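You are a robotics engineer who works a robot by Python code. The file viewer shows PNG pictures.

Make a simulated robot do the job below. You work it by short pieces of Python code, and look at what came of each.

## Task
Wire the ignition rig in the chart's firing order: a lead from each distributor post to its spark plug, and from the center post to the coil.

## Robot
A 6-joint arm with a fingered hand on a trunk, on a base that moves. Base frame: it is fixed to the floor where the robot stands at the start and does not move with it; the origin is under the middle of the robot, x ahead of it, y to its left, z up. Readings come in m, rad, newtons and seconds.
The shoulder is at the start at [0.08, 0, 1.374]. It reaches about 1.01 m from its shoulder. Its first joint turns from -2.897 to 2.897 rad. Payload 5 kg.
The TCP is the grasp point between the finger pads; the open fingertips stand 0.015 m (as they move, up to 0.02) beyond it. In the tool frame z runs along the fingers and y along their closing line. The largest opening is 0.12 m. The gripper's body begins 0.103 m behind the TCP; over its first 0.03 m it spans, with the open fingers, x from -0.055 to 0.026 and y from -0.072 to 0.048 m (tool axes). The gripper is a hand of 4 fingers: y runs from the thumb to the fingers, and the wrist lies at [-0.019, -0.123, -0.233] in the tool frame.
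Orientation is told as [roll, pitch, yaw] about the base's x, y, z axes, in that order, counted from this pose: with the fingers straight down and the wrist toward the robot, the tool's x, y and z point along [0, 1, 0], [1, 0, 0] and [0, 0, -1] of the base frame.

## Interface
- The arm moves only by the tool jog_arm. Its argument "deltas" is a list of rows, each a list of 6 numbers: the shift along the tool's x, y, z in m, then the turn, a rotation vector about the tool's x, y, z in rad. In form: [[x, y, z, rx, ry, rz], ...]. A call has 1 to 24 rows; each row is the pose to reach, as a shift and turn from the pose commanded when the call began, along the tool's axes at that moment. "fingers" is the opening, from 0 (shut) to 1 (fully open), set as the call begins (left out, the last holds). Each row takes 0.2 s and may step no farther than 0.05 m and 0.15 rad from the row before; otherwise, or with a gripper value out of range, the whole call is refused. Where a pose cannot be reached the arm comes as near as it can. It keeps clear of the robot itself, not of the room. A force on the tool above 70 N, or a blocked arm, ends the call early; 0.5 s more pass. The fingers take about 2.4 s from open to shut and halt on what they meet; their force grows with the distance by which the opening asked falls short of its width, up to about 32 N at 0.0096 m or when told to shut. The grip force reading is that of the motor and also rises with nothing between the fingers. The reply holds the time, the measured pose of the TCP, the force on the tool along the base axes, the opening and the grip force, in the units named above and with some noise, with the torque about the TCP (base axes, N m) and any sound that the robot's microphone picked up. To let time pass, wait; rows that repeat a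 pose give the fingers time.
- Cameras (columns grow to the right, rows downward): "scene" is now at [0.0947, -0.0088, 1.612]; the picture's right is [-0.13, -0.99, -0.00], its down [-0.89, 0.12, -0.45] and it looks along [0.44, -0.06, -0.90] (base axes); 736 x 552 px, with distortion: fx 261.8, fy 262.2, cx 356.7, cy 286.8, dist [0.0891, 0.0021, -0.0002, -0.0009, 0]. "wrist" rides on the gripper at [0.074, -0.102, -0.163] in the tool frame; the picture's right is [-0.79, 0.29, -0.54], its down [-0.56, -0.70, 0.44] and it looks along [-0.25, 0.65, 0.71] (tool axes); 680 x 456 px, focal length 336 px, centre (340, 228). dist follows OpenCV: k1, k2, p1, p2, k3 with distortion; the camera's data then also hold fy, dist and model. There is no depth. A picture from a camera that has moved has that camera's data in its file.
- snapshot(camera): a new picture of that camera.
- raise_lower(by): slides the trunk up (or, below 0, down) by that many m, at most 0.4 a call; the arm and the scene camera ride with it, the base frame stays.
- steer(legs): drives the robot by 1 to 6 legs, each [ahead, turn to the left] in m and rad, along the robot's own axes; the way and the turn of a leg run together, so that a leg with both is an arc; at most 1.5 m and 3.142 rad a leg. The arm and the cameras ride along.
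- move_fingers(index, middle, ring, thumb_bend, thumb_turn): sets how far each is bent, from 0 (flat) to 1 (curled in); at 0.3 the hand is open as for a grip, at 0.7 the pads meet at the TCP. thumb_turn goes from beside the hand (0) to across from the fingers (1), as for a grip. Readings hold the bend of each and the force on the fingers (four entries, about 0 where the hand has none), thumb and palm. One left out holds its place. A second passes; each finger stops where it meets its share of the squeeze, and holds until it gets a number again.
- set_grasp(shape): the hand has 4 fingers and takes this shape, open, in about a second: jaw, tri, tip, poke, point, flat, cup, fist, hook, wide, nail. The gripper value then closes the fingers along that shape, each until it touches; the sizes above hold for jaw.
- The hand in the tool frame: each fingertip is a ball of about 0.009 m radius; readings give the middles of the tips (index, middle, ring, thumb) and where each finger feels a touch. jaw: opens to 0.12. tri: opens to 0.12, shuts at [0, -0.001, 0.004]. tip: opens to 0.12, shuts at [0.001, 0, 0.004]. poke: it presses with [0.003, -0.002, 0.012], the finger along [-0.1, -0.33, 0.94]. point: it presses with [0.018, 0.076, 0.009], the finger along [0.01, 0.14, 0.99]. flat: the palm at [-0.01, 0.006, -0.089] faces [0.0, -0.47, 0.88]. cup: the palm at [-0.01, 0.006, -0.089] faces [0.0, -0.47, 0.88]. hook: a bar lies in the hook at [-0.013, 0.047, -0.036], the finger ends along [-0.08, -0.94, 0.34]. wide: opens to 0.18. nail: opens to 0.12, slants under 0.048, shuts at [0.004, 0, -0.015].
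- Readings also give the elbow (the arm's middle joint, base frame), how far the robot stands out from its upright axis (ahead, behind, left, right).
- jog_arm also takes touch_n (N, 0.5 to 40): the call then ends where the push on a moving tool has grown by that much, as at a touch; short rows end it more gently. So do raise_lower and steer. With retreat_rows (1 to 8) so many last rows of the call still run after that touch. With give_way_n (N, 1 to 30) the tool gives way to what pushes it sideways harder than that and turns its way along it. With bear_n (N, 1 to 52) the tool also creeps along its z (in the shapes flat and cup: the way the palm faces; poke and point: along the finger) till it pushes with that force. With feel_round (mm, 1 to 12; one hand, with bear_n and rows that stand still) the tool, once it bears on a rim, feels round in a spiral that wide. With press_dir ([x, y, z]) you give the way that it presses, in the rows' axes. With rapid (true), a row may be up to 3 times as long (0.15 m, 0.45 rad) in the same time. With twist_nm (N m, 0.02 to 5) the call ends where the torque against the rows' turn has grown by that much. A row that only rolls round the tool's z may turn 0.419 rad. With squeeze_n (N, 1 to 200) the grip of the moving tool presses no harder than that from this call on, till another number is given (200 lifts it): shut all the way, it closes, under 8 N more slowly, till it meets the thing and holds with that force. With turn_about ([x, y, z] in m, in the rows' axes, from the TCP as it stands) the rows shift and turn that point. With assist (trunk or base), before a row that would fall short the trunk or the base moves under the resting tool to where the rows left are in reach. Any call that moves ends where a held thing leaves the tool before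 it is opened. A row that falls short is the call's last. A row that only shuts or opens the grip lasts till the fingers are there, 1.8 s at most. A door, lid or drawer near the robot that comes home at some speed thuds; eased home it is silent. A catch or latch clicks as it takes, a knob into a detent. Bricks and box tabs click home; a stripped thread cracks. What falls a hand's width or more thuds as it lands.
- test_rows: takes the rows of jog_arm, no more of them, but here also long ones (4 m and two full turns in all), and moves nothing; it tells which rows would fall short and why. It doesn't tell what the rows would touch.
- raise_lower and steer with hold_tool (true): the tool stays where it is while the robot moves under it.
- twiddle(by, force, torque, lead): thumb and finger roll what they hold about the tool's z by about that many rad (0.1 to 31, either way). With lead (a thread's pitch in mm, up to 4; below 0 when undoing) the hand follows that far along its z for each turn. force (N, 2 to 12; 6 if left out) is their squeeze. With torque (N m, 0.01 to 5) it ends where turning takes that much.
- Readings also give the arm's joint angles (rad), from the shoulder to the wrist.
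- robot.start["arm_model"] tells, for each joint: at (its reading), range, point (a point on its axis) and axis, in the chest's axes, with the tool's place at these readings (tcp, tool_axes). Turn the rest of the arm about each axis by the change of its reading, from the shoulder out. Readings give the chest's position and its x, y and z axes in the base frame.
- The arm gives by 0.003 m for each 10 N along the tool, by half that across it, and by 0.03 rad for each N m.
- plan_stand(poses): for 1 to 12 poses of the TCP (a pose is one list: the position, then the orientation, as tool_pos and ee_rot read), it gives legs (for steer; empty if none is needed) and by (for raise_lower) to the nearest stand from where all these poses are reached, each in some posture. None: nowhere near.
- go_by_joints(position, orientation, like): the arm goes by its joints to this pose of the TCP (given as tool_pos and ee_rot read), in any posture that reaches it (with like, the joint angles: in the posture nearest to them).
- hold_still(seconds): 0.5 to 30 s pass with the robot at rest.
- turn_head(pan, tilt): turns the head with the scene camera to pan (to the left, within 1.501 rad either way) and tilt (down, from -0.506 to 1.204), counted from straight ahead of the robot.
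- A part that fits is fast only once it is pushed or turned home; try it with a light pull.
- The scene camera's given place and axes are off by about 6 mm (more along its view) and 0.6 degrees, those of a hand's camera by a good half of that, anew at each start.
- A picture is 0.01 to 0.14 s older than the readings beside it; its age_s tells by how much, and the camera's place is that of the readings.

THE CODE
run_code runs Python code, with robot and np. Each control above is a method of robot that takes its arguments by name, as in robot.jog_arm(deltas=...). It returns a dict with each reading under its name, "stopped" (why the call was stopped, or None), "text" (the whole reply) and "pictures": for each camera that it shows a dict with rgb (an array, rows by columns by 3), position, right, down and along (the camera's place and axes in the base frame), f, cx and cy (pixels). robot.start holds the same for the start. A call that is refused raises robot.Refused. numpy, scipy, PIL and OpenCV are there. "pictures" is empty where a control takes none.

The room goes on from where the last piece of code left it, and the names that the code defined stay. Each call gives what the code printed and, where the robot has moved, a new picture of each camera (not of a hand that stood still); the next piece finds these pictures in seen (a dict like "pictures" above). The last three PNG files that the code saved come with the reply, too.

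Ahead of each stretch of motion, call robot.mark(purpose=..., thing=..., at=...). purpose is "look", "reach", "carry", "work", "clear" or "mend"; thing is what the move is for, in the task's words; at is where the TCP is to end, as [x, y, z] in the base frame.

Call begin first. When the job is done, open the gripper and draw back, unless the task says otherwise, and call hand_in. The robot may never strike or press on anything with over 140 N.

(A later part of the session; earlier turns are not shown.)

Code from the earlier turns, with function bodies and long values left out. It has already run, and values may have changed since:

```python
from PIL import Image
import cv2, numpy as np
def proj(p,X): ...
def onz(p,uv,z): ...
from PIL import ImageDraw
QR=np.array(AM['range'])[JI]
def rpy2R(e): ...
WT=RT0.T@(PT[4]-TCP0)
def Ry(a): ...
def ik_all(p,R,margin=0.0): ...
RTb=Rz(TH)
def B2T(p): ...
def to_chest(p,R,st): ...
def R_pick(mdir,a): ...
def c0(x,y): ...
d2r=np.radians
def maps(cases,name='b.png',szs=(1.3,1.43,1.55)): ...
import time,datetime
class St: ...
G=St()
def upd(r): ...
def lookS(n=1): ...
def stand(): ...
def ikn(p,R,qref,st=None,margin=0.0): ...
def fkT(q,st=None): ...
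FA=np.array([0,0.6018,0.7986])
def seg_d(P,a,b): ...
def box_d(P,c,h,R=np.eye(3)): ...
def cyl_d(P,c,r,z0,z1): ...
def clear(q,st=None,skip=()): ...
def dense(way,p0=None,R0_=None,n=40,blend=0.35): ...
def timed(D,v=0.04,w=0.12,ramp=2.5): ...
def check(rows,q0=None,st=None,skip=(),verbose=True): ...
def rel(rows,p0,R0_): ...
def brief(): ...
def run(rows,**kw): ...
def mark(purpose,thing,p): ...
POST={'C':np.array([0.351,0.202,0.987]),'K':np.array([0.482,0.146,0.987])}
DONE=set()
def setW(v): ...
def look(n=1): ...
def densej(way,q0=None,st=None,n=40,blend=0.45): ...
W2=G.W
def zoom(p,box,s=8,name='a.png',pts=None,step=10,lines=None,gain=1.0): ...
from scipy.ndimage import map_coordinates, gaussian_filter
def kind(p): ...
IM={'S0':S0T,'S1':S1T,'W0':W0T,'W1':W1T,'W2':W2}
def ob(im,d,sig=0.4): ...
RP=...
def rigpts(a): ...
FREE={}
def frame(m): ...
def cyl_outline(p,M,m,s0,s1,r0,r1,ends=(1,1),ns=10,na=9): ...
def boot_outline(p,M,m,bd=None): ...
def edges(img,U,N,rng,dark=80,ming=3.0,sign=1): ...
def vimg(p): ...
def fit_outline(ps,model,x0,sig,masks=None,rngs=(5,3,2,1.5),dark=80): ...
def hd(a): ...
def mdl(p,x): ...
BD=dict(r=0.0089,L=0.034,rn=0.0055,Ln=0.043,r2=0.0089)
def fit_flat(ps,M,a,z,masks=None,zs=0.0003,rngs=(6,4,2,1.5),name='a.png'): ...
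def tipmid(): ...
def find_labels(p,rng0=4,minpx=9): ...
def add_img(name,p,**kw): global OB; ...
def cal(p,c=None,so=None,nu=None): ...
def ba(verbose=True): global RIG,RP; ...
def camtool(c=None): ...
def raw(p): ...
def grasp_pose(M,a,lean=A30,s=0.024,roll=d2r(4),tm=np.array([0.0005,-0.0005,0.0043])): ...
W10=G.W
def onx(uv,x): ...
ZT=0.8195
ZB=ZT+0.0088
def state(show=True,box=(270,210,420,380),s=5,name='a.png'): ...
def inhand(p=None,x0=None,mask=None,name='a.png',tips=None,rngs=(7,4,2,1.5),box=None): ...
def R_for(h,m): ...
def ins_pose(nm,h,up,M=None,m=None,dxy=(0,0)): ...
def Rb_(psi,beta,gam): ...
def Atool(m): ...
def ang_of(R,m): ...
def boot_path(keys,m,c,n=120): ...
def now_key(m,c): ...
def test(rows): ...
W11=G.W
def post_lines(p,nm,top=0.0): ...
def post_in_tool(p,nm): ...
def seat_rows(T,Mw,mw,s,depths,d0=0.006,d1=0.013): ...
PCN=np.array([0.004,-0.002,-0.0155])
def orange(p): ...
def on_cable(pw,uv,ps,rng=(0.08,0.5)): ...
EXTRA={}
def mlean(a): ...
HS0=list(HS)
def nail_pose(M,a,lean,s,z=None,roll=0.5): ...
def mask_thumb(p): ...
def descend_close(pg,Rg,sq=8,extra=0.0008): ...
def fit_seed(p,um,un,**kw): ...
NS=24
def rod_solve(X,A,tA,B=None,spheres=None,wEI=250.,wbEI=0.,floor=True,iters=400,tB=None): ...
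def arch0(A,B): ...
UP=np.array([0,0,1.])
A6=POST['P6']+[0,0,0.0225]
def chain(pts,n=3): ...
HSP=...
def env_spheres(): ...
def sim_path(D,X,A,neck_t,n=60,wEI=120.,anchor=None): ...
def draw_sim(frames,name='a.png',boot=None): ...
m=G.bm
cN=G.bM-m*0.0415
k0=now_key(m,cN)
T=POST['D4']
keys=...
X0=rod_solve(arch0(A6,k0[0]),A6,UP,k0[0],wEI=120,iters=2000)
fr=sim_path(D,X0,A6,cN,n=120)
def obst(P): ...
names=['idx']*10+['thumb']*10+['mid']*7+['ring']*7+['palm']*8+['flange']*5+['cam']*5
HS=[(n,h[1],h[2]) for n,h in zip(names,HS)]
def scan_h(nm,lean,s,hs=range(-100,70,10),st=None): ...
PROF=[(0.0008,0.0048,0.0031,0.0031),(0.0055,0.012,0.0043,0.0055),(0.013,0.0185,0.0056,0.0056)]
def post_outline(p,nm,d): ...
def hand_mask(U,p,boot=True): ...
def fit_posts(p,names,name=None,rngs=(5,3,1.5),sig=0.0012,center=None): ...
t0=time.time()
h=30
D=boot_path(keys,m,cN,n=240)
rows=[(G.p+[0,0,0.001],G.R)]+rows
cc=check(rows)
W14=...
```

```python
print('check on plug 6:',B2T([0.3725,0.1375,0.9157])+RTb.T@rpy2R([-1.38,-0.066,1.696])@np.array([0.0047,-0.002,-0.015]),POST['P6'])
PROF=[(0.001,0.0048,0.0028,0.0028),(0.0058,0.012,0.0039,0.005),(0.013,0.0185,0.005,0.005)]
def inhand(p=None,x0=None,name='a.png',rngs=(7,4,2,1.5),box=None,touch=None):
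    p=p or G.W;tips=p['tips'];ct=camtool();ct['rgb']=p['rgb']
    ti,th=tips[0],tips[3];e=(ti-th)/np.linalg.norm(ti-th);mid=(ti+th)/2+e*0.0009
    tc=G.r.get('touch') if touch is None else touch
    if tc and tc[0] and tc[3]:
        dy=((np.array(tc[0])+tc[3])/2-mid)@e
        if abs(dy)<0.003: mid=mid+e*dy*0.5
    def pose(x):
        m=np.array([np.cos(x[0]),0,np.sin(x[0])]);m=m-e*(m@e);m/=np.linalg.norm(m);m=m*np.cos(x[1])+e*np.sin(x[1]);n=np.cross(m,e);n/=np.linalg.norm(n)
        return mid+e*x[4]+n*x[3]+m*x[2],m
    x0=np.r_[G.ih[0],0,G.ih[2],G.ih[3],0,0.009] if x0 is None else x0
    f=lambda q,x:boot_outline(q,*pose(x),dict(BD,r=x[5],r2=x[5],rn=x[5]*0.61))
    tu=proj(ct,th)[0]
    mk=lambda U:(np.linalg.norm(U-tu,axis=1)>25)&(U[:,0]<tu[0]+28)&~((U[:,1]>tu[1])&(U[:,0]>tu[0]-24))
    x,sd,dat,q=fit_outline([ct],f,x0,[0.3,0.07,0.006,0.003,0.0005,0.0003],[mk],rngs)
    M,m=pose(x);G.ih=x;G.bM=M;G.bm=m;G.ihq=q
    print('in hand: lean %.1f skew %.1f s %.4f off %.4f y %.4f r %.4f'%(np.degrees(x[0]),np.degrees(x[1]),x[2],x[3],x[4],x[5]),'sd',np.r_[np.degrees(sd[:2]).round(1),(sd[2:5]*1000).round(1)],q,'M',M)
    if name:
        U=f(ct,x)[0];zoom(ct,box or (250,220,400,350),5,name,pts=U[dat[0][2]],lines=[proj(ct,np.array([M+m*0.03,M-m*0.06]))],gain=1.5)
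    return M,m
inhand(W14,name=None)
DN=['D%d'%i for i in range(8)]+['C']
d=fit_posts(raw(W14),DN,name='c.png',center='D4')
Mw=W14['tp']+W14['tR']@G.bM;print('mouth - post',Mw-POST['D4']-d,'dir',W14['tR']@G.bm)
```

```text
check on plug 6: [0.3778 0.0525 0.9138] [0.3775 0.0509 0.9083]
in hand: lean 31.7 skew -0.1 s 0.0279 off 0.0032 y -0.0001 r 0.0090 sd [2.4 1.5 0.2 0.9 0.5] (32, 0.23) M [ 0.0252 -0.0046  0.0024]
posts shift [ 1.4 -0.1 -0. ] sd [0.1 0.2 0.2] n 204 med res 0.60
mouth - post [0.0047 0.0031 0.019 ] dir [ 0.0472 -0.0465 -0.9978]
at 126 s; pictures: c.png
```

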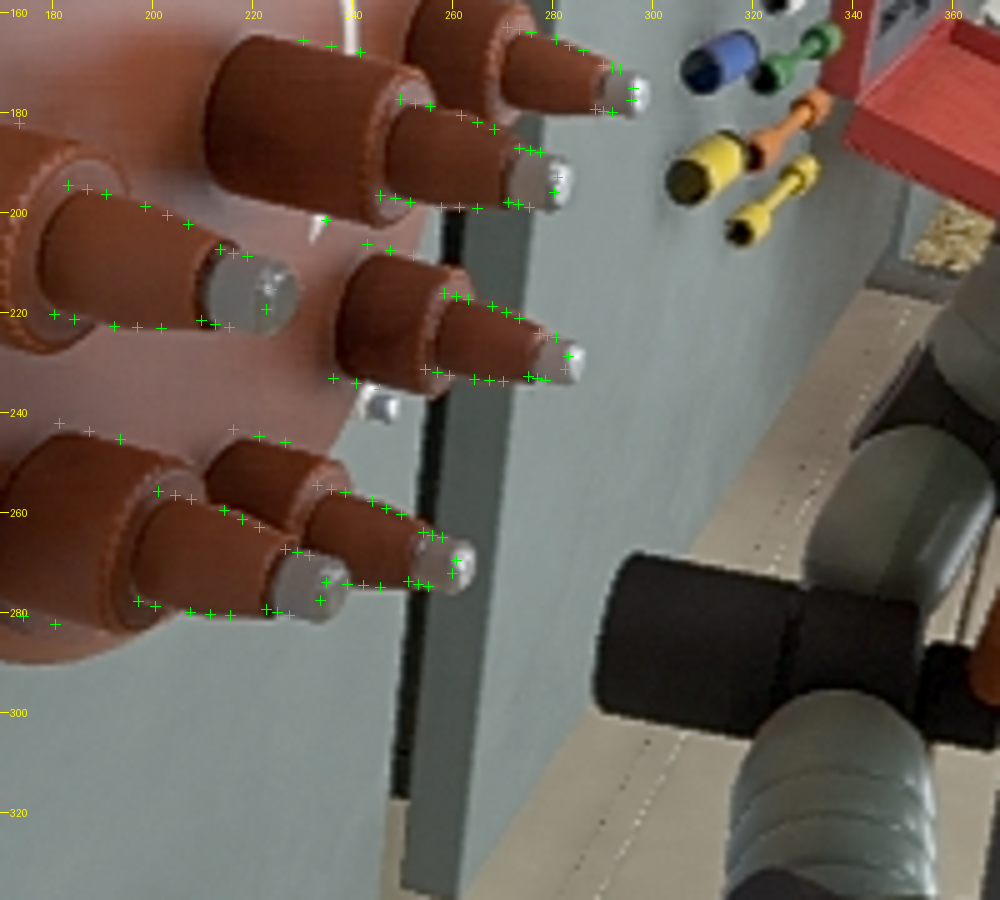

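```python
def seat(nm,d,Mt=None,depth1=0.0115,f1=5,f2=16):
    Mt=G.bM if Mt is None else Mt
    R_=G.R.copy();p0=G.p.copy();Mw=p0+R_@Mt;mw=R_@G.bm;T=POST[nm]+d;up=Mw[2]-T[2];tilt=np.degrees(np.arccos(-mw[2]))
    print('mouth-post',Mw-T,'tilt %.1f'%tilt)
    mark('work','lead onto '+NAME[nm],T+(p0-Mw)-[0,0,0.02])
    lat=np.linalg.norm((Mw-T)[:2])
    dep=[x for x in (-0.018,-0.012) if -x<up-0.003]+[-0.007,-0.004,-0.0005,0.003]+([0.006,0.009,depth1] if tilt<12 else [0.006,0.0075,0.009,0.0105,0.012,0.013])
    D=seat_rows(T,Mw,mw,G.ih[2],dep)
    if lat>0.006: D=np.r_[[D[0]*[0.55,0.55,0.3]],D]
    r=run([(p0+x,R_) for x in D],touch_n=f1 if tilt<12 else 9)
    if r['stopped']: print('got',G.p-p0,'planned',D[-1]);return False
    p1=G.p.copy();rest=0.0195-dep[-1]
    r=run([(p1-[0,0,k],G.R) for k in np.arange(0.002,rest+0.0062,0.0018)],touch_n=f2);print('pushed',G.p-p1,r.get('heard'))
    return 'snap' in str(r.get('heard'))
NAME={'C':'the center post','K':'the coil'};ORDER=[1,8,4,3,6,5,7,2]
for i in range(8): NAME['D%d'%i]='the distributor post for plug %d'%ORDER[i];NAME['P%d'%(i+1)]='spark plug %d'%(i+1)
ok=seat('D4',d,Mt=np.array([0.0257,-0.0055,0.0008]));print(ok);state(True,box=(220,190,400,350),name='b.png');W15=G.W;W15['touch']=G.r.get('touch')
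```

```text
mouth-post [0.0037 0.0016 0.0194] tilt 3.8
t 128.8 p [0.3975 0.2173 0.9959] F [0.1 2.6 0.8] w 0.007 grip 24.9 stop stopped in row 8: the force on the tool changed by as much as was asked; the commanded pose now lies on the row's line, as far along as the tool got {'touch': [[0.0043, 0.0074, -0.014], None, None, [0.0029, -0.0099, -0.0148]]}
got [-0.005  -0.002  -0.0312] planned [-0.0027 -0.0026 -0.0308]
False
tips [ 0.0047  0.0121 -0.0144  0.0017 -0.0171 -0.0173] ff [26.9, 0.0, 0.0, 0.0, 24.3, 0.1] mean None tq [0.0, 0.04, -0.03]
at 129 s; pictures: scene, wrist, b.png
```

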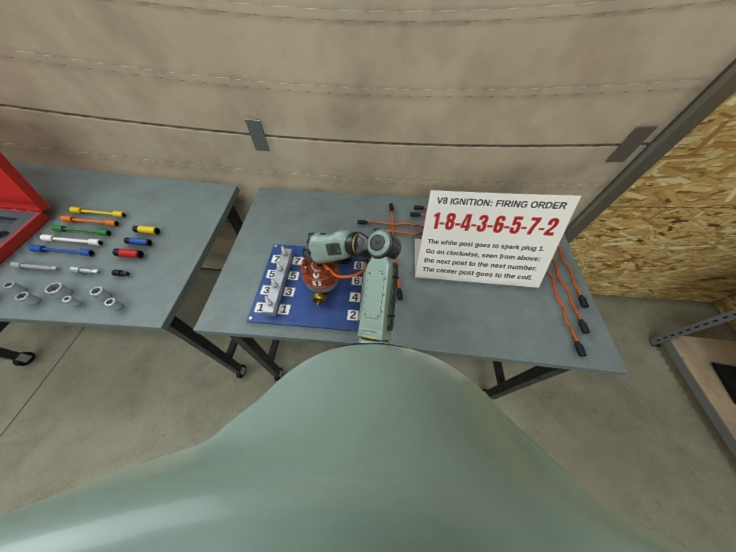

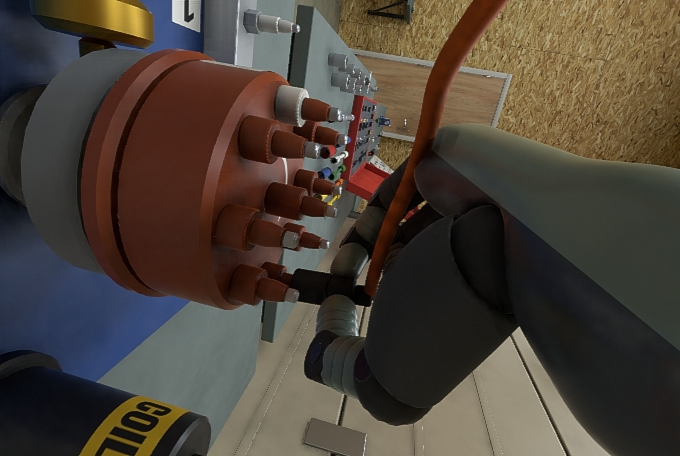

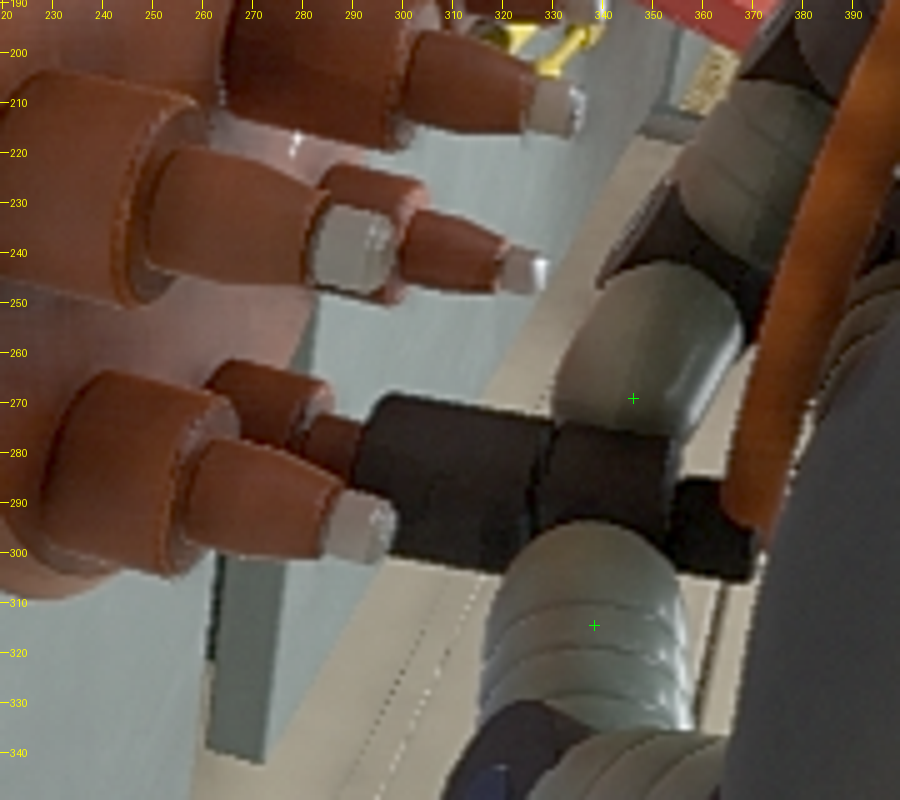

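```python
def push(depth,side=(0,0),f=16):
    p1=G.p.copy();R_=G.R.copy();s=np.array([side[0],side[1],0])
    r=run([(p1+s-[0,0,k],R_) for k in np.arange(0.002,depth+1e-4,0.0018)],touch_n=f);print('pushed',G.p-p1,r.get('heard'));return 'snap' in str(r.get('heard'))
ok=push(0.0145,(0,0.001));state(True,box=(220,190,400,350),name='b.png');W16=G.W;W16['touch']=G.r.get('touch')
```

```text
t 130.7 p [0.3963 0.2174 0.9887] F [-0.8  2.7 10.6] w 0.0075 grip 30.1 stop None {'touch': [[0.0045, 0.007, -0.0131], None, None, [0.0015, -0.0102, -0.0144]], 'heard': 'snap'}
pushed [-0.0035 -0.0009 -0.0093] snap
tips [ 0.0047  0.0121 -0.0144  0.0009 -0.0159 -0.0168] ff [31.2, 0.0, 0.0, 0.0, 28.7, 0.0] mean None tq [-0.11, 0.14, -0.08]
at 131 s; pictures: scene, wrist, b.png
```

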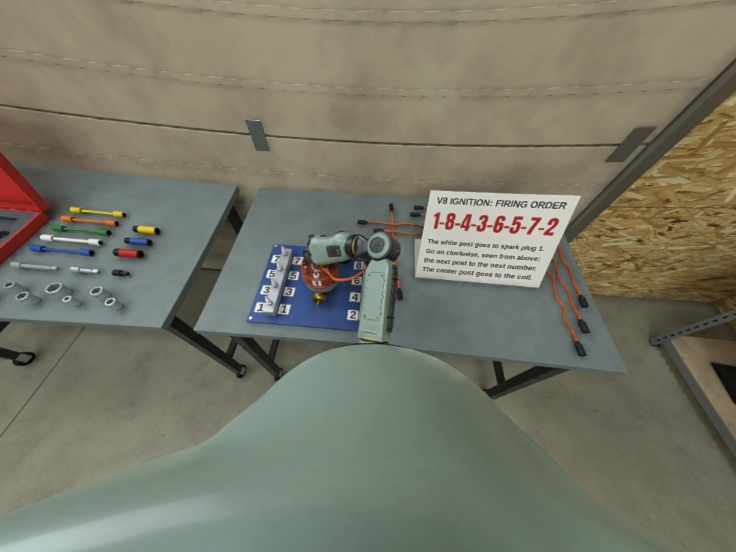

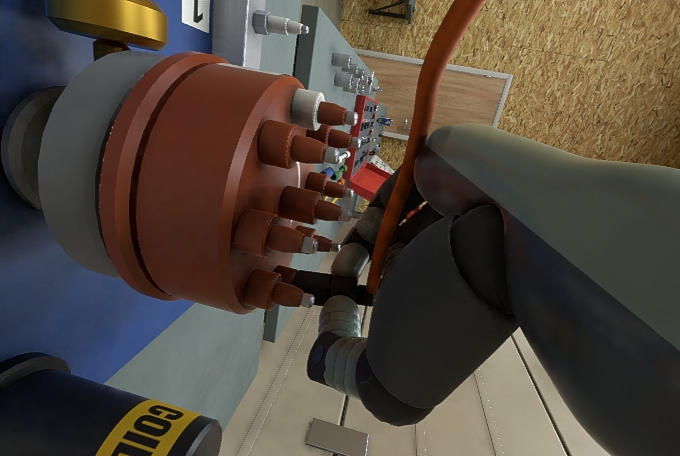

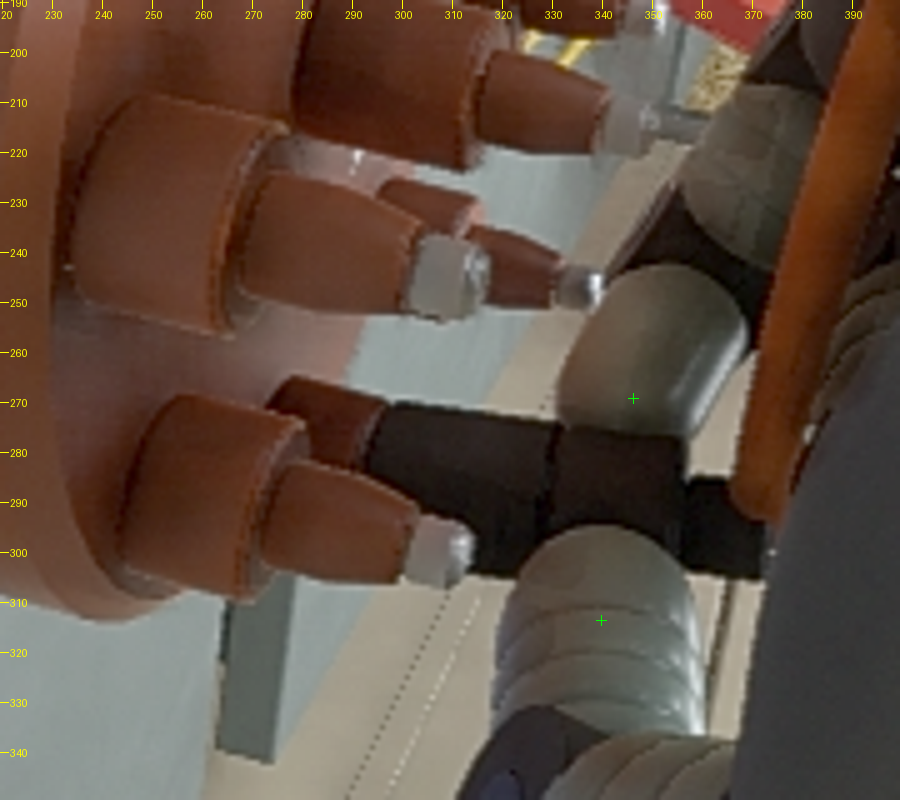

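```python
DONE.add('D4')
ct=camtool()
for w in (W15,W16):
    G.ih[3]=0;Mi,mi=inhand(w,name=None,touch=w['touch']);pr=raw(w);dd=fit_posts(pr,[k for k in DN if k!='D4'])
    print('mouth-post',w['tp']+w['tR']@Mi-POST['D4']-dd,'in tool',w['tR'].T@(w['tp']+w['tR']@Mi-POST['D4']-dd))
p0=G.p.copy();R_=G.R.copy()
Rw=R_pick(np.pi/2,d2r(28));tgt=np.array([0.47,0.30,1.17])
mark('clear','first lead on the distributor',tgt)
rows=[(p0+[0,0,0.003],R_),(p0+[0,0,0.005],R_),(p0+[0,0,0.008],R_)]+timed(densej([(p0+[0,0.005,0.07],R_),(tgt,R_pick(np.pi/2,d2r(40)))],q0=ikn(p0+[0,0,0.008],R_,G.q)),w=0.14);cc=check(rows)
if cc and test(rows):
    r=run(rows,fingers=0.26);look(1);W17=G.W;lookS(2);zoom(G.S,(260,180,480,350),5,'b.png')
```

```text
in hand: lean 37.7 skew 4.6 s 0.0283 off 0.0029 y -0.0001 r 0.0091 sd [3.4 2.3 0.4 0.8 0.5] (29, 0.44) M [ 0.0239 -0.0032  0.0038]
posts shift [ 1.7  0.1 -0. ] sd [0.1 0.3 0.2] n 162 med res 0.36
mouth-post [ 0.0027  0.004  -0.0095] in tool [0.0061 0.0019 0.0086]
in hand: lean 10.7 skew -14.1 s 0.0258 off 0.0035 y -0.0002 r 0.0094 sd [3.5 2.  0.3 1.  0.5] (27, 0.49) M [ 0.0257 -0.0115 -0.0083]
posts shift [1.9 0.2 0.6] sd [0.1 0.3 0.2] n 135 med res 0.41
mouth-post [-0.0036 -0.0086 -0.0127] in tool [ 0.0144 -0.0064  0.0001]
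rows 25 clear (-0.006, 'thumb', 'D4', 0) joint margin 0.37 max step 0.15 end q [-0.21  0.7   1.8   0.39 -1.64  0.66]
every row is in reach
t 136.4 p [0.4679 0.3    1.1696] F [-0.5  0.1  0.8] w 0.0325 grip 0.1 stop None {}
at 136 s; pictures: scene, wrist, b.png
```

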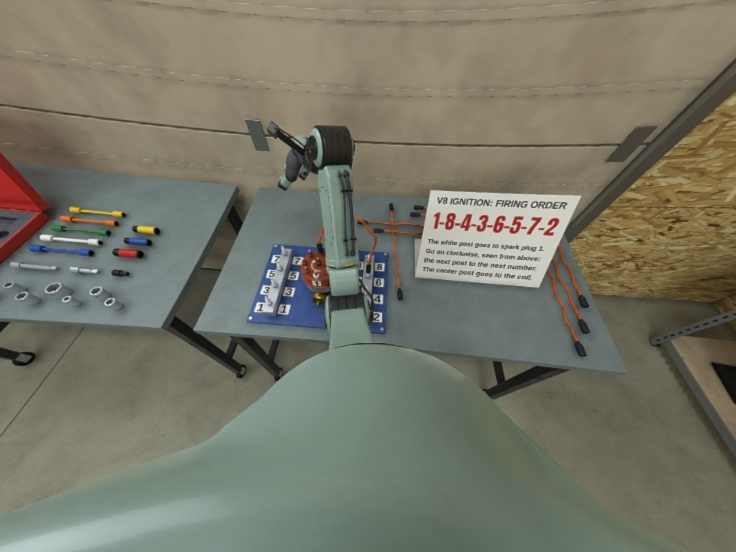

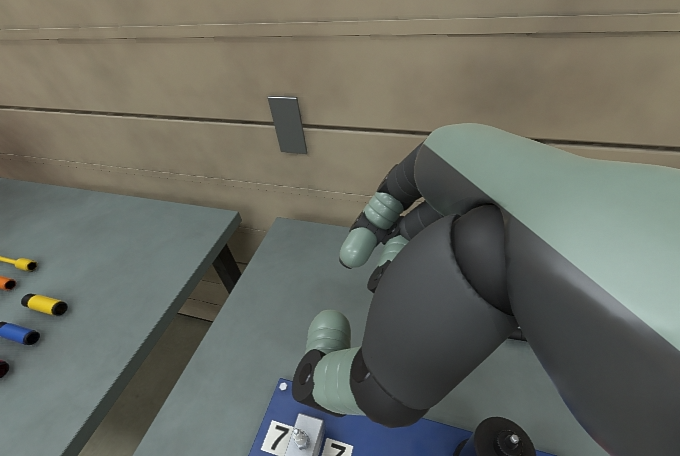

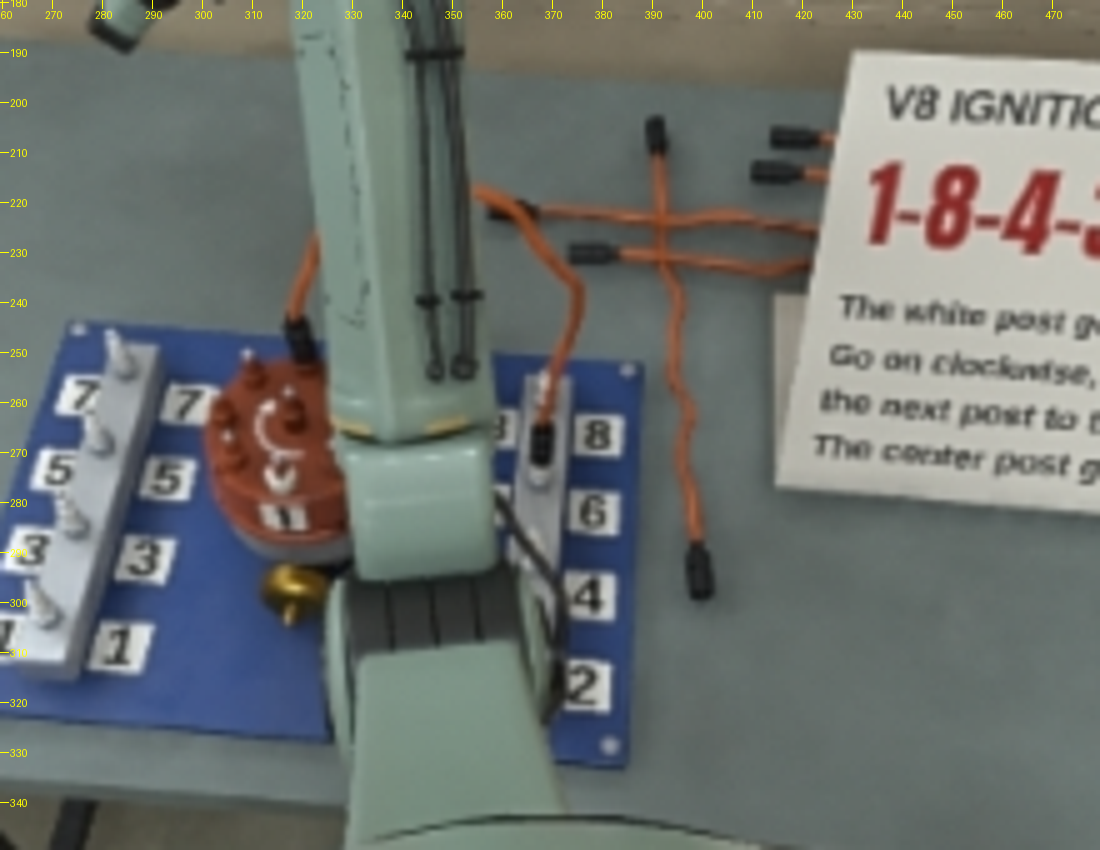

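```python
HP=np.array([h[1] for h in HS]);HR=np.array([h[2] for h in HS])
def hand_clear(p,R,skip=()):
    P=p+HP@R.T;best=(9,)
    for k,d in obst(P).items():
        if k in skip: continue
        d=d-HR;i=d.argmin()
        if d[i]<best[0]: best=(round(float(d[i]),4),names[i],k)
    return best
def room(nm,done,lean=28,s=0.027,hs=range(-110,100,10)):
    global DONE
    keep=DONE;DONE=set(done);m=mlean(d2r(lean));Mt=PCN+m*s
    out={h:hand_clear(*ins_pose(nm,d2r(h),-0.0195,Mt,m),skip=(nm,))[0] for h in hs};DONE=keep;return out
for order in (['D3','D5','C','D2','D6','D1','D7','D0'],['D5','D3','D6','C','D2','D7','D1','D0'],['D5','D3','D6','D2','C','D7','D1','D0'],['D5','D6','D3','C','D7','D2','D0','D1']):
    done=['D4','P6'];print(order)
    for nm in order:
        o=room(nm,done);print('  ',nm,' '.join('%d:%.0f'%(h,c*1000) for h,c in o.items() if c>-0.0025));done.append(nm)
```

```text
['D3', 'D5', 'C', 'D2', 'D6', 'D1', 'D7', 'D0']
   D3 -110:2 -100:2 -90:2 -80:3 -70:7 -60:10 -50:5 -40:-0 -20:-2 -10:1 0:-0 70:-2 80:2 90:0
   D5 -10:-2 0:0 30:-1 40:2 50:7 60:8 70:3 80:-0 90:-2
   C -40:1 -30:7 -20:7 -10:8 0:11 10:8 20:8 30:5 40:-0
   D2 -100:-2 -90:2 -80:6 -70:4 -60:2 -50:2 -40:2 -30:5 -20:6 -10:0
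   D6 0:-2 10:4 20:6 30:1 40:-1 50:-2 60:-1 70:2 80:4 90:-0
   D1 -50:0 -40:4 -30:5 -20:2 -10:2 0:2 10:3 20:7 30:4
   D7 -20:1 -10:-0 0:-2 10:-2 20:1 30:4 40:2 50:-2
   D0 -10:-2 0:-0
['D5', 'D3', 'D6', 'C', 'D2', 'D7', 'D1', 'D0']
   D5 -90:-2 -10:-2 0:0 30:-1 40:2 50:7 60:8 70:3 80:-0 90:-2
   D3 -110:2 -100:2 -90:2 -80:3 -70:7 -60:10 -50:5 -40:-0 -20:-2 -10:1 0:-0 80:2
   D6 -50:0 -40:-2 -10:-0 0:4 10:8 20:6 30:1 40:-1 50:-2 60:-1 70:2 80:4 90:-0
   C -40:1 -30:7 -20:7 -10:2
   D2 -100:-2 -90:2 -80:6 -70:4 -60:2 -50:2 -40:2 -30:5 -20:6 -10:0
   D7 -40:1 -30:6 -20:3 -10:-0 0:-2 10:-2 20:1 30:4 40:2 50:-2
   D1 -50:0 -40:4 -30:5 -20:2 -10:2 0:2 10:3 20:-1
   D0 -10:-2 0:-0
['D5', 'D3', 'D6', 'D2', 'C', 'D7', 'D1', 'D0']
   D5 -90:-2 -10:-2 0:0 30:-1 40:2 50:7 60:8 70:3 80:-0 90:-2
   D3 -110:2 -100:2 -90:2 -80:3 -70:7 -60:10 -50:5 -40:-0 -20:-2 -10:1 0:-0 80:2
   D6 -50:0 -40:-2 -10:-0 0:4 10:8 20:6 30:1 40:-1 50:-2 60:-1 70:2 80:4 90:-0
   D2 -100:-2 -90:2 -80:6 -70:4 -60:2 -50:2 -40:2 -30:5 -20:9 -10:8 0:2 10:-2 30:-1 40:2 50:-2
   C 
   D7 -40:1 -30:6 -20:3 -10:-0 0:-2 10:-2 20:1 30:4 40:2 50:-2
   D1 -50:0 -40:4 -30:5 -20:2 -10:2 0:2 10:3 20:-1
   D0 -10:-2 0:-0
['D5', 'D6', 'D3', 'C', 'D7', 'D2', 'D0', 'D1']
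   D5 -90:-2 -10:-2 0:0 30:-1 40:2 50:7 60:8 70:3 80:-0 90:-2
   D6 -50:0 -40:-2 -10:-0 0:4 10:8 20:6 30:1 40:-1 50:-2 60:-1 70:2 80:4 90:-0
   D3 -110:2 -100:2 -90:2 -80:3 -70:7 -60:10 -50:5 -40:-0 -20:-2 -10:1 0:-0
   C -40:1 -30:7 -20:7 -10:2
   D7 -40:1 -30:6 -20:3 -10:-0 0:-2 10:-2 20:1 30:4 40:2 50:-2
   D2 -100:-2 -90:2 -80:6 -70:4 -60:2 -50:2 -40:2 -30:5 -20:6 -10:0
   D0 -60:1 -50:-1 -40:-2 -30:-1 -20:2 -10:4 0:-0
   D1 -50:0 -40:-2
at 136 s; pictures: none, as the robot has not moved
```

```python
Sx=cal(G.S)
BOOT={}
for k,(um,un) in dict(L3=((357.3,221.5),(367.3,221.8)),L4=((373.3,230),(383.3,230.3)),L5f=((390.3,203),(391,210.5)),L5n=((399.3,298.3),(398.5,288)),L1=((413.5,207),(423.5,207.3)),L2=((409.7,213.6),(420,214))).items():
    Mo=onz(Sx,um,ZB);Ne=onz(Sx,un,ZB);print(k,end=' ')
    ps=[Sx,cal(W10),cal(W2)] if k in('L3','L4','L5f') else [Sx]
    a0=np.arctan2(*(Mo-Ne)[[1,0]])
    BOOT[k]=fit_flat(ps,Mo,a0,ZB,zs=0.001,name=None,rngs=(3,2,1.5))
for k,(um,un) in dict(L7=((581.8,355),(577,342)),L8=((586.5,332),(581.5,321)),L9=((585,306.5),(580,296))).items():
    Mo=onz(cal(IM['S1']),um,ZB);print(k,end=' ');BOOT[k]=fit_flat([cal(IM['S1']),cal(IM['W1']),cal(IM['W0'])],FREE['n'+k[1]]-[0.043,0,0],np.pi,ZB,zs=0.002,name=None,rngs=(3,2,1.5))
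QR[1,0]=-0.22
def maps(cases,name='b.png',szs=(1.3,1.43,1.55),us=np.arange(0.125,-0.35,-0.025),vs=np.arange(0.55,-0.6,-0.05),col=True):
    s=8;W=len(vs)*s*2;H=len(us)*s
    sheet=Image.new('RGB',((W+10)*4,(H+20)*((len(cases)+3)//4)),(60,60,60));D=ImageDraw.Draw(sheet)
    for n,(nm,(P,R)) in enumerate(cases):
        img=np.zeros((len(us),len(vs),3),'u1')
        for k,sz in enumerate(szs):
            for i,su in enumerate(us):
                for j,sv in enumerate(vs):
                    st=(su-0.08,sv,0,sz);Q=[q for q in ik_all(*to_chest(P,R,st),0.05) if abs(q[0])<1.8 and q[2]>0.4 and q[4]<0]
                    if Q: img[i,j,k]=220 if arm_clear(Q[0],st)>0.015 else 70
        x0=(n%4)*(W+10);y0=(n//4)*(H+20)+15
        sheet.paste(Image.fromarray(img).resize((W,H),Image.NEAREST),(x0,y0));D.text((x0+100,y0-13),nm)
        for u in (0,-0.1,-0.2,-0.3): y=y0+(us[0]-u)/0.025*s+s/2;D.line([(x0,y),(x0+W,y)],fill=(120,120,120));D.text((x0,y-10),str(u),fill=(255,128,0))
        for v in np.arange(0.4,vs[-1],-0.2): x=x0+(vs[0]-v)/0.025*s+s;D.line([(x,y0),(x,y0+H)],fill=(120,120,120));D.text((x,y0),'%.1f'%v,fill=(255,128,0))
    sheet.save(name)
CHR=Ry(np.arctan2(0.147,0.265))
def arm_clear(q,st):
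    p,R,pts=fkT(q,st);t=np.linspace(0,1,7)[:,None];P=pts[2]*(1-t)+pts[4]*t;rad=np.array([0.065,0.055,0.05,0.05,0.05,0.055,0.06])
    d=np.minimum.reduce([box_d(P,(0.497,-0.325,0.952),(0.008,0.215,0.153),CHR),cyl_d(P,POST['C'],0.06,ZT,1.03),cyl_d(P,POST['K'],0.03,ZT,1.01),box_d(P,(0.492,-0.055,ZT),(0.35,0.635,0.02)),box_d(P,(0.35,0.209,ZT),(0.14,0.18,0.12))])
    return (d-rad).min()
def ip(nm,h,lean,up=-0.0195): m=mlean(d2r(lean));return ins_pose(nm,d2r(h),up,PCN+m*0.027,m)
cases=[('L3',nail_pose(*BOOT['L3'],28,0.026)),('L4 lean 0',nail_pose(*BOOT['L4'],0,0.026)),('L5 far',nail_pose(*BOOT['L5f'],28,0.026)),('L5 near',nail_pose(*BOOT['L5n'],25,0.026)),
('L2 -25',nail_pose(*BOOT['L2'],-25,0.026)),('L1 -25',nail_pose(*BOOT['L1'],-25,0.026)),('P3 h-80',ip('P3',-80,15)),('P7 h-70',ip('P7',-70,15)),('D3 h-60',ip('D3',-60,28)),('D5 h50',ip('D5',50,28)),('C h0',ip('C',0,28)),('K h-30',ip('K',-30,15)),
('D6 h20',ip('D6',20,28)),('P8 h60',ip('P8',60,20)),('tail back m45',nail_pose(np.array([0.62,0.45,ZB]),d2r(45),28,0.026)),('tail back m140',nail_pose(np.array([0.6,0.24,ZB]),d2r(140),28,0.026))]
maps(cases)
```

```text
L3 boot [0.6723 0.1161 1.7024 0.8307] deg 97.5 sd [0.0011 0.0004 0.0174 0.0004] (126, 0.49)
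L4 boot [0.6282 0.0455 1.7102 0.8311] deg 98.0 sd [0.0007 0.0002 0.0143 0.0003] (138, 0.32)
L5f boot [ 0.7962 -0.0211  0.1009  0.8283] deg 5.8 sd [0.0015 0.0002 0.0099 0.0005] (132, 0.55)
L5n boot [ 0.3162 -0.0679 -3.0357  0.8283] deg -173.9 sd [0.0008 0.0005 0.0222 0.001 ] (46, 0.19)
L1 boot [ 0.7855 -0.1214  1.4887  0.8283] deg 85.3 sd [0.0015 0.0006 0.0452 0.001 ] (46, 0.25)
L2 boot [ 0.7412 -0.1051  1.5283  0.8284] deg 87.6 sd [0.0014 0.0006 0.0401 0.001 ] (46, 0.23)
L7 boot [ 0.1755 -0.5935  3.1537  0.8276] deg 180.7 sd [0.0002 0.0001 0.0051 0.0003] (138, 0.26)
L8 boot [ 0.2523 -0.6293  3.1694  0.8266] deg 181.6 sd [0.0002 0.0002 0.0061 0.0003] (138, 0.21)
L9 boot [ 0.3462 -0.659   3.1461  0.8254] deg 180.3 sd [0.0002 0.0002 0.0069 0.0003] (138, 0.21)
at 136 s; pictures: b.png
```

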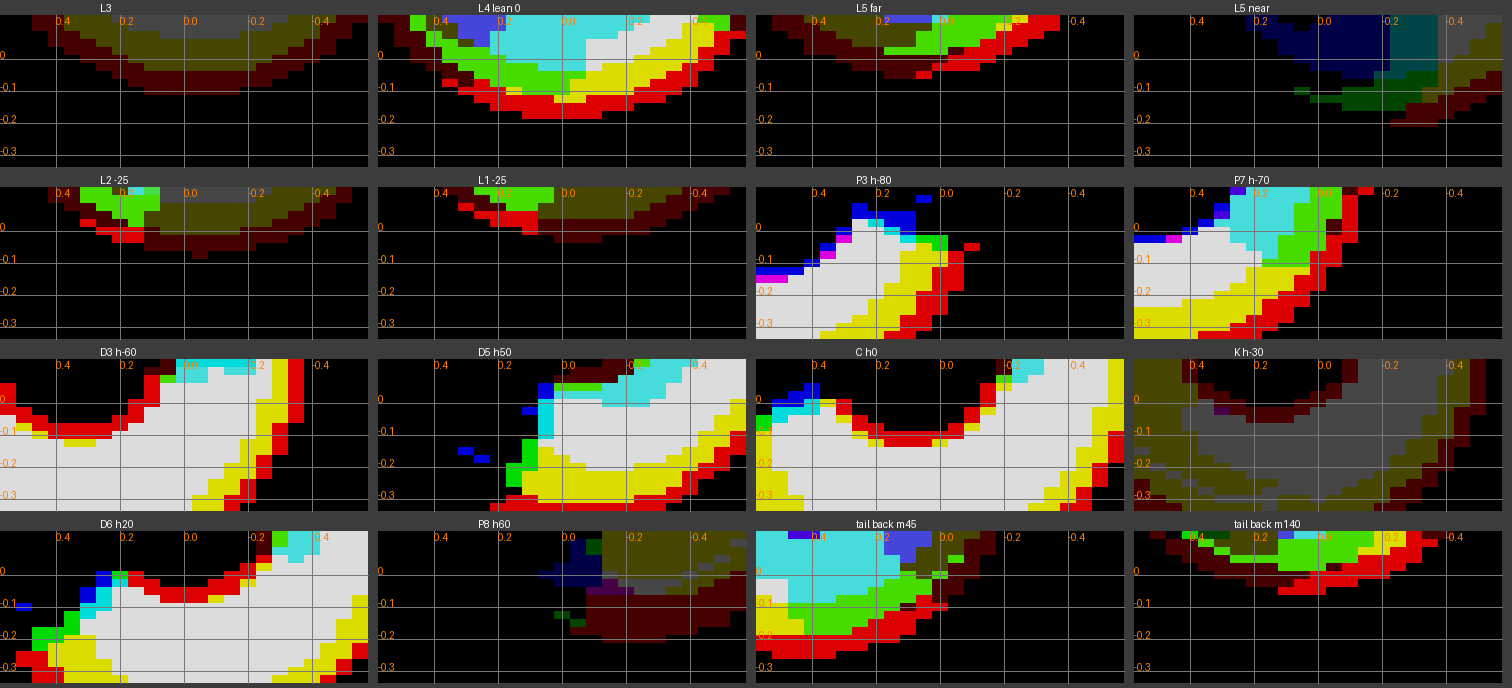

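```python
def best_q(P,R,st,mg=0.06):
    Q=[q for q in ik_all(*to_chest(P,R,st),mg) if abs(q[0])<2.2 and q[2]>0.35 and q[4]<0]
    return Q[0] if Q else None
def arc_end(a,t,st0):
    x,y,h=st0[:3]
    dx,dy=(a*np.sin(t)/t,a*(1-np.cos(t))/t) if abs(t)>1e-6 else (a,0)
    return x+dx*np.cos(h)-dy*np.sin(h),y+dx*np.sin(h)+dy*np.cos(h),h+t
def tail_pose(post,dirn,lean=25,slope=15,dist=0.385):
    Mo=np.r_[POST[post][:2]+hd(d2r(dirn))[:2]*dist,ZB];R=Rb_(d2r(dirn),d2r(slope),0)@Atool(mlean(d2r(lean))).T
    return Mo-R@(PCN+mlean(d2r(lean))*0.026),R
need={'L3':nail_pose(*BOOT['L3'],15,0.026),'L4':nail_pose(*BOOT['L4'],0,0.026),'D3':ip('D3',-60,28),'D3up':ip('D3',-60,28,0.04),'tail':tail_pose('D3',42),'P3':ip('P3',-75,20),'P5':ip('P5',-75,20)}
st0=stand();print(st0)
for a_,t_ in [(0.10,0.5),(0.14,0.5),(0.14,0.8),(0.18,0.5),(0.18,0.8),(0.22,0.6),(0.26,0.6)]:
    x,y,h=arc_end(a_,t_,st0);print(a_,t_,'shoulder',round(x+0.08*np.cos(h),3),round(y+0.08*np.sin(h),3))
    for z in (1.32,1.374,1.43):
        st=(x,y,h,z);o=[]
        for k,(P,R) in need.items():
            q=best_q(P,R,st);o.append('%s:%s'%(k,'-' if q is None else '%d'%(arm_clear(q,st)*1000)))
        print('    ',z,' '.join(o))
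```

```text
(np.float64(-0.24633279777040523), np.float64(0.028420287517979953), np.float64(-0.0009605228119403995), np.float64(1.3736))
0.1 0.5 shoulder -0.08 0.091
     1.32 L3:47 L4:11 D3:97 D3up:97 tail:- P3:84 P5:42
     1.374 L3:47 L4:32 D3:110 D3up:137 tail:- P3:90 P5:53
     1.43 L3:- L4:32 D3:110 D3up:145 tail:- P3:95 P5:67
0.14 0.5 shoulder -0.042 0.101
     1.32 L3:14 L4:-13 D3:93 D3up:80 tail:- P3:77 P5:35
     1.374 L3:47 L4:32 D3:109 D3up:130 tail:- P3:84 P5:46
     1.43 L3:47 L4:32 D3:110 D3up:143 tail:- P3:91 P5:60
0.14 0.8 shoulder -0.065 0.139
     1.32 L3:44 L4:6 D3:98 D3up:96 tail:- P3:84 P5:42
     1.374 L3:47 L4:32 D3:110 D3up:139 tail:- P3:90 P5:51
     1.43 L3:- L4:32 D3:110 D3up:146 tail:- P3:94 P5:64
0.18 0.5 shoulder -0.003 0.111
     1.32 L3:-12 L4:-34 D3:88 D3up:64 tail:28 P3:69 P5:28
     1.374 L3:39 L4:14 D3:107 D3up:118 tail:81 P3:76 P5:39
     1.43 L3:47 L4:32 D3:- D3up:140 tail:- P3:86 P5:53
0.18 0.8 shoulder -0.029 0.154
     1.32 L3:13 L4:-15 D3:96 D3up:- tail:48 P3:77 P5:35
     1.374 L3:40 L4:32 D3:- D3up:135 tail:86 P3:85 P5:45
     1.43 L3:47 L4:32 D3:- D3up:- tail:- P3:91 P5:58
0.22 0.6 shoulder 0.027 0.137
     1.32 L3:-27 L4:-47 D3:83 D3up:- tail:18 P3:- P5:23
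     1.374 L3:23 L4:2 D3:- D3up:114 tail:33 P3:- P5:34
     1.43 L3:45 L4:32 D3:- D3up:- tail:87 P3:80 P5:48
0.26 0.6 shoulder 0.064 0.149
     1.32 L3:-45 L4:-61 D3:- D3up:- tail:-6 P3:- P5:14
     1.374 L3:4 L4:-11 D3:- D3up:- tail:12 P3:- P5:27
     1.43 L3:28 L4:32 D3:- D3up:- tail:45 P3:- P5:42
at 136 s; pictures: none, as the robot has not moved
```

```python
ARCH={}
def add_arch(a_,b_):
    A=POST[a_]+[0,0,0.0225];B=POST[b_]+[0,0,0.0225];t=np.linspace(0,1,NS+1)[:,None];X=(1-t)**3*A+3*t*(1-t)**2*(A+[0,0,0.25])+3*t*t*(1-t)*(B+[0,0,0.2])+t**3*B
    ARCH[a_+b_]=rod_solve(X,A,UP,B,wEI=120,iters=2000);return ARCH[a_+b_]
X=add_arch('P6','D4');print(X[::3]);print(proj(cal(G.S),X[::3]).round())
def arch_clear(q,st=None):
    p,R,pts=fkT(q,st);t=np.linspace(0,1,7)[:,None]
    P=np.r_[p+HP@R.T,pts[2]*(1-t)+pts[4]*t,pts[2]*0.8+pts[1]*0.2*np.ones((1,3))];rad=np.r_[HR,[0.065,0.055,0.05,0.05,0.05,0.055,0.06],0.06]
    return {k:round(float((np.linalg.norm(P[:,None]-X[None],axis=2)-rad[:,None]).min()),3) for k,X in ARCH.items()}
x,y,h=arc_end(0.18,0.5,stand())
for z in (1.374,1.41,1.43,1.45):
    q=best_q(*need['L3'],(x,y,h,z));print(z,None if q is None else (q.round(2),arch_clear(q,(x,y,h,z)),fkT(q,(x,y,h,z))[2][2]))
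mark('reach','second lead',G.p)
r=upd(robot.raise_lower(by=0.056));brief()
r=upd(robot.steer(legs=[[0.18,0.5]],hold_tool=True));brief();print(r['robot x, y, heading'],stand(),G.q);G.sid=2
```

```text
[[0.3775 0.0509 0.9308]
 [0.3771 0.046  0.9795]
 [0.3768 0.041  1.0282]
 [0.3774 0.0496 1.0761]
 [0.3796 0.0811 1.1126]
 [0.3829 0.1284 1.1205]
 [0.3858 0.1702 1.0965]
 [0.3876 0.1951 1.0547]
 [0.3885 0.208  1.0075]]
[[368. 264.]
 [370. 255.]
 [372. 245.]
 [370. 233.]
 [359. 223.]
 [342. 218.]
 [328. 223.]
 [321. 233.]
 [319. 243.]]
1.374 (array([ 0.7 ,  0.53,  1.13,  0.44, -1.13, -0.32]), {'P6D4': -0.023}, array([0.2324, 0.0636, 1.0436]))
1.41 (array([ 0.7 ,  0.54,  1.  ,  0.47, -1.03, -0.38]), {'P6D4': -0.021}, array([0.2355, 0.063 , 1.0819]))
1.43 (array([ 0.7 ,  0.56,  0.92,  0.49, -0.97, -0.41]), {'P6D4': -0.019}, array([0.2394, 0.0622, 1.1049]))
1.45 (array([ 0.7 ,  0.58,  0.83,  0.52, -0.9 , -0.46]), {'P6D4': -0.018}, array([0.2454, 0.061 , 1.1296]))
t 137.6 p [0.4696 0.2989 1.2248] F [-0.1  0.  -0.4] w 0.0325 grip 0.1 stop None {}
t 142.6 p [0.4707 0.2996 1.2258] F [ 0.8 -0.2 -0.6] w 0.0325 grip 0.1 stop None {}
[-0.0893, 0.0543, 0.721] (np.float64(-0.07356935298594779), np.float64(0.07198222211927757), np.float64(0.4978367009851169), np.float64(1.4295)) [ 0.428  0.447  2.389  0.534 -1.965  0.754]
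at 143 s; pictures: scene, wrist
```

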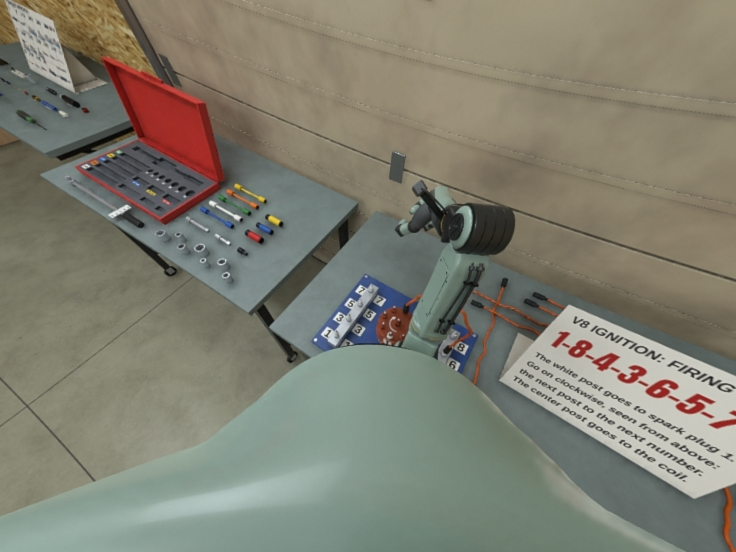

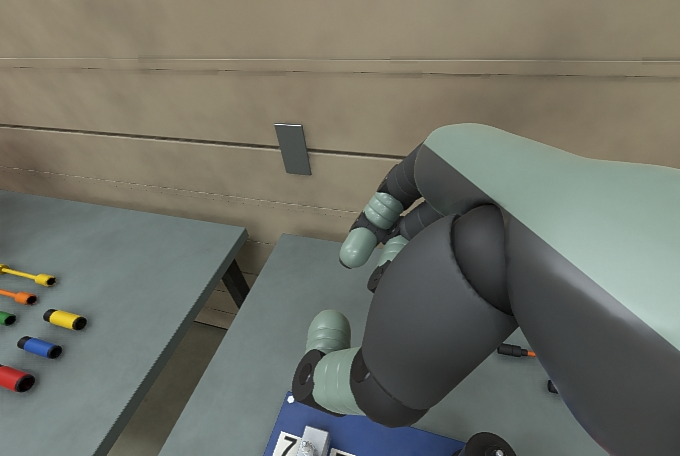

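```python
import inspect,time
names=[k for k,v in globals().items() if inspect.isfunction(v)]
import PIL.Image as PI
lookS(1); look(1)
PI.fromarray(G.S['rgb']).resize((1472,1104),PI.BICUBIC).save('a.png')
PI.fromarray(G.W['rgb']).resize((1360,912),PI.BICUBIC).save('b.png')
print(brief())
print([k for k in vars(G)] if hasattr(G,'__dict__') else G)
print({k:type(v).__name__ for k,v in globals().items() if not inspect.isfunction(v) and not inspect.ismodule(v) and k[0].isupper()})
print(G.r.keys())
print(G.W.keys())
print(POST); print(BOOT); print(need)
```

```text
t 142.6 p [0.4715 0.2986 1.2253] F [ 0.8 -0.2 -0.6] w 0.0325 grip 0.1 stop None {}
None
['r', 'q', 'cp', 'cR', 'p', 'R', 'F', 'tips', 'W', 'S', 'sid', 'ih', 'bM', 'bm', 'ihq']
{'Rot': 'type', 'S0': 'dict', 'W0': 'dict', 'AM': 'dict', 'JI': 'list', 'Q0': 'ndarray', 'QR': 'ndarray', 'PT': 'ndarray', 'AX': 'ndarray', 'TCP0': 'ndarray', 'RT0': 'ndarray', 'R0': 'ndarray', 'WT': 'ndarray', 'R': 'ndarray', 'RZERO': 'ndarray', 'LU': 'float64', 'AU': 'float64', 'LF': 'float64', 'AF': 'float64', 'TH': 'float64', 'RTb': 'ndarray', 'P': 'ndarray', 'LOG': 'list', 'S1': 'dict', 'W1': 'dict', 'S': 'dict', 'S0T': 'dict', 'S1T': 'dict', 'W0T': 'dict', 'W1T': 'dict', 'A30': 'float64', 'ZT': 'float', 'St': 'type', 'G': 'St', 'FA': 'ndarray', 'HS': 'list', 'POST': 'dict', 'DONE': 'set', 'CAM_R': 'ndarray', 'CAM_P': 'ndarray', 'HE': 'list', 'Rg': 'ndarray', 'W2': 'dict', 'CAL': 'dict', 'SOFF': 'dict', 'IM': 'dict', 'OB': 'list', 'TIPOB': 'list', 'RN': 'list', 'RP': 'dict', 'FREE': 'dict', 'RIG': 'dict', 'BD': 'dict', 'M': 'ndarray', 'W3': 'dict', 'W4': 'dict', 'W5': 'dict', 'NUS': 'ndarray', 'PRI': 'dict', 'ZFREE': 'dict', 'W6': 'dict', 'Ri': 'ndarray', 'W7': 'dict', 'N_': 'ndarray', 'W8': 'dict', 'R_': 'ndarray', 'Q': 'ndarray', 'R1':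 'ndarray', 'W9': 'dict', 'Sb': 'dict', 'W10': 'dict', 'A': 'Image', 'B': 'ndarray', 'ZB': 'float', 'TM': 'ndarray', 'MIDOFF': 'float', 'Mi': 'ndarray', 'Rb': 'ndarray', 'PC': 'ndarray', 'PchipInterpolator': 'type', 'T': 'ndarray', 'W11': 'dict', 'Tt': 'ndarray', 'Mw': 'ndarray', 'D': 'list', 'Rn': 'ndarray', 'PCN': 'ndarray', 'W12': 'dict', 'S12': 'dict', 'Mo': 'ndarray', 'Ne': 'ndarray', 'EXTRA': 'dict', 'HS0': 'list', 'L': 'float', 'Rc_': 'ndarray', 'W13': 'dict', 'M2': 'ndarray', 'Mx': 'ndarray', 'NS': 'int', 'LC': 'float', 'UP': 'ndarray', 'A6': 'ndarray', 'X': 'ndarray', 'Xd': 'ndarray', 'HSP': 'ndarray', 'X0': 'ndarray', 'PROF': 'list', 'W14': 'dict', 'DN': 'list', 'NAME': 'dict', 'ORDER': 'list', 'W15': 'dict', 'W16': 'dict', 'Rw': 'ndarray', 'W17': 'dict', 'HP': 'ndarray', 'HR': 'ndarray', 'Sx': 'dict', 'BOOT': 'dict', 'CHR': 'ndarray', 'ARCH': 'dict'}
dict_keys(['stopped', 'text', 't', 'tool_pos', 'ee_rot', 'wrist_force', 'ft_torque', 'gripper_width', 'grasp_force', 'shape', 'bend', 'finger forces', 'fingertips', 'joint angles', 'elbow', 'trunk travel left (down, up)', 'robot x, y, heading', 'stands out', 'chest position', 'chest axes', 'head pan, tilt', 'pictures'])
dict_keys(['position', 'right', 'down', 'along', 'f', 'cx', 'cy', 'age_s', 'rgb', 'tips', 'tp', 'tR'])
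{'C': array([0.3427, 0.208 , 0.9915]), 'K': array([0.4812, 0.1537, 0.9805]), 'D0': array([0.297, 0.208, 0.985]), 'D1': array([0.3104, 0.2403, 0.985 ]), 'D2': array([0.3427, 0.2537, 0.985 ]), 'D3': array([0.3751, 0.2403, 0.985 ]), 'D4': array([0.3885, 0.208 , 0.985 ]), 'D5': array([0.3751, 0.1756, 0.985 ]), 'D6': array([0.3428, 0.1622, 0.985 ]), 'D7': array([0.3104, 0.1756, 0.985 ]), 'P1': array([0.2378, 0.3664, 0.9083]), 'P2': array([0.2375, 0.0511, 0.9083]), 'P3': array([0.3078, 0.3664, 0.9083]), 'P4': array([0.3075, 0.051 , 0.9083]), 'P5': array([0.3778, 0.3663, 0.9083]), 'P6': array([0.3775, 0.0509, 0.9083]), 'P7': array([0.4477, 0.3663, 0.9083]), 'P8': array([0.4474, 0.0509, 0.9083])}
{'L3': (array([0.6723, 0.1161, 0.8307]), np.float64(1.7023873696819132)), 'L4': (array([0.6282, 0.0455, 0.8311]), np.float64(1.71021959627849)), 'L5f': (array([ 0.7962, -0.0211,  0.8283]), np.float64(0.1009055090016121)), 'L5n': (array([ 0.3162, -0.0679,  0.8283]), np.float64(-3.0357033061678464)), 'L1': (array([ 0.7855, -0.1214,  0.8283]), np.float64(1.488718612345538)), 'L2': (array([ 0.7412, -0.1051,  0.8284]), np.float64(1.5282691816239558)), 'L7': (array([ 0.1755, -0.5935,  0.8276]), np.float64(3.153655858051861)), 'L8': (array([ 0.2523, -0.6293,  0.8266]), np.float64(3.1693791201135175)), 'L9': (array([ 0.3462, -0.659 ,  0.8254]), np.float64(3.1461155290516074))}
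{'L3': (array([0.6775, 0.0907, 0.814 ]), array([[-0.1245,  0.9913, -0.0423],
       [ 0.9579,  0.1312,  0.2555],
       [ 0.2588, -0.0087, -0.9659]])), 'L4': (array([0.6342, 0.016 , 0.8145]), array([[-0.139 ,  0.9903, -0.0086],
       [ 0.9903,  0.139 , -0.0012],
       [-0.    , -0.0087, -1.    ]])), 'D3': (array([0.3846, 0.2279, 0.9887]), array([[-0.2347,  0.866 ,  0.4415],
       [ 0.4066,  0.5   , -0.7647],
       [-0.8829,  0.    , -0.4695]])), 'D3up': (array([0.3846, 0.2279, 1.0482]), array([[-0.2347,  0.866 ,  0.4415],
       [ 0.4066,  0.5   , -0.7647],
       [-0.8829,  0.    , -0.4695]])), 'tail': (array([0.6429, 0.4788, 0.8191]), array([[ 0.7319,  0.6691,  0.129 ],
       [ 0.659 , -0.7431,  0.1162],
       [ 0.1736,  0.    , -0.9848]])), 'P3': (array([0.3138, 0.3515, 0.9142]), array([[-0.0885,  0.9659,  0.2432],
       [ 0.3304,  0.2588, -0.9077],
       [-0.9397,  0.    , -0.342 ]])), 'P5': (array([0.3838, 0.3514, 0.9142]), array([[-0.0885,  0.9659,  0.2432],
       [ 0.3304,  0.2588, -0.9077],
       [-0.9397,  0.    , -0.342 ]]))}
at 143 s; pictures: a.png, b.png
```

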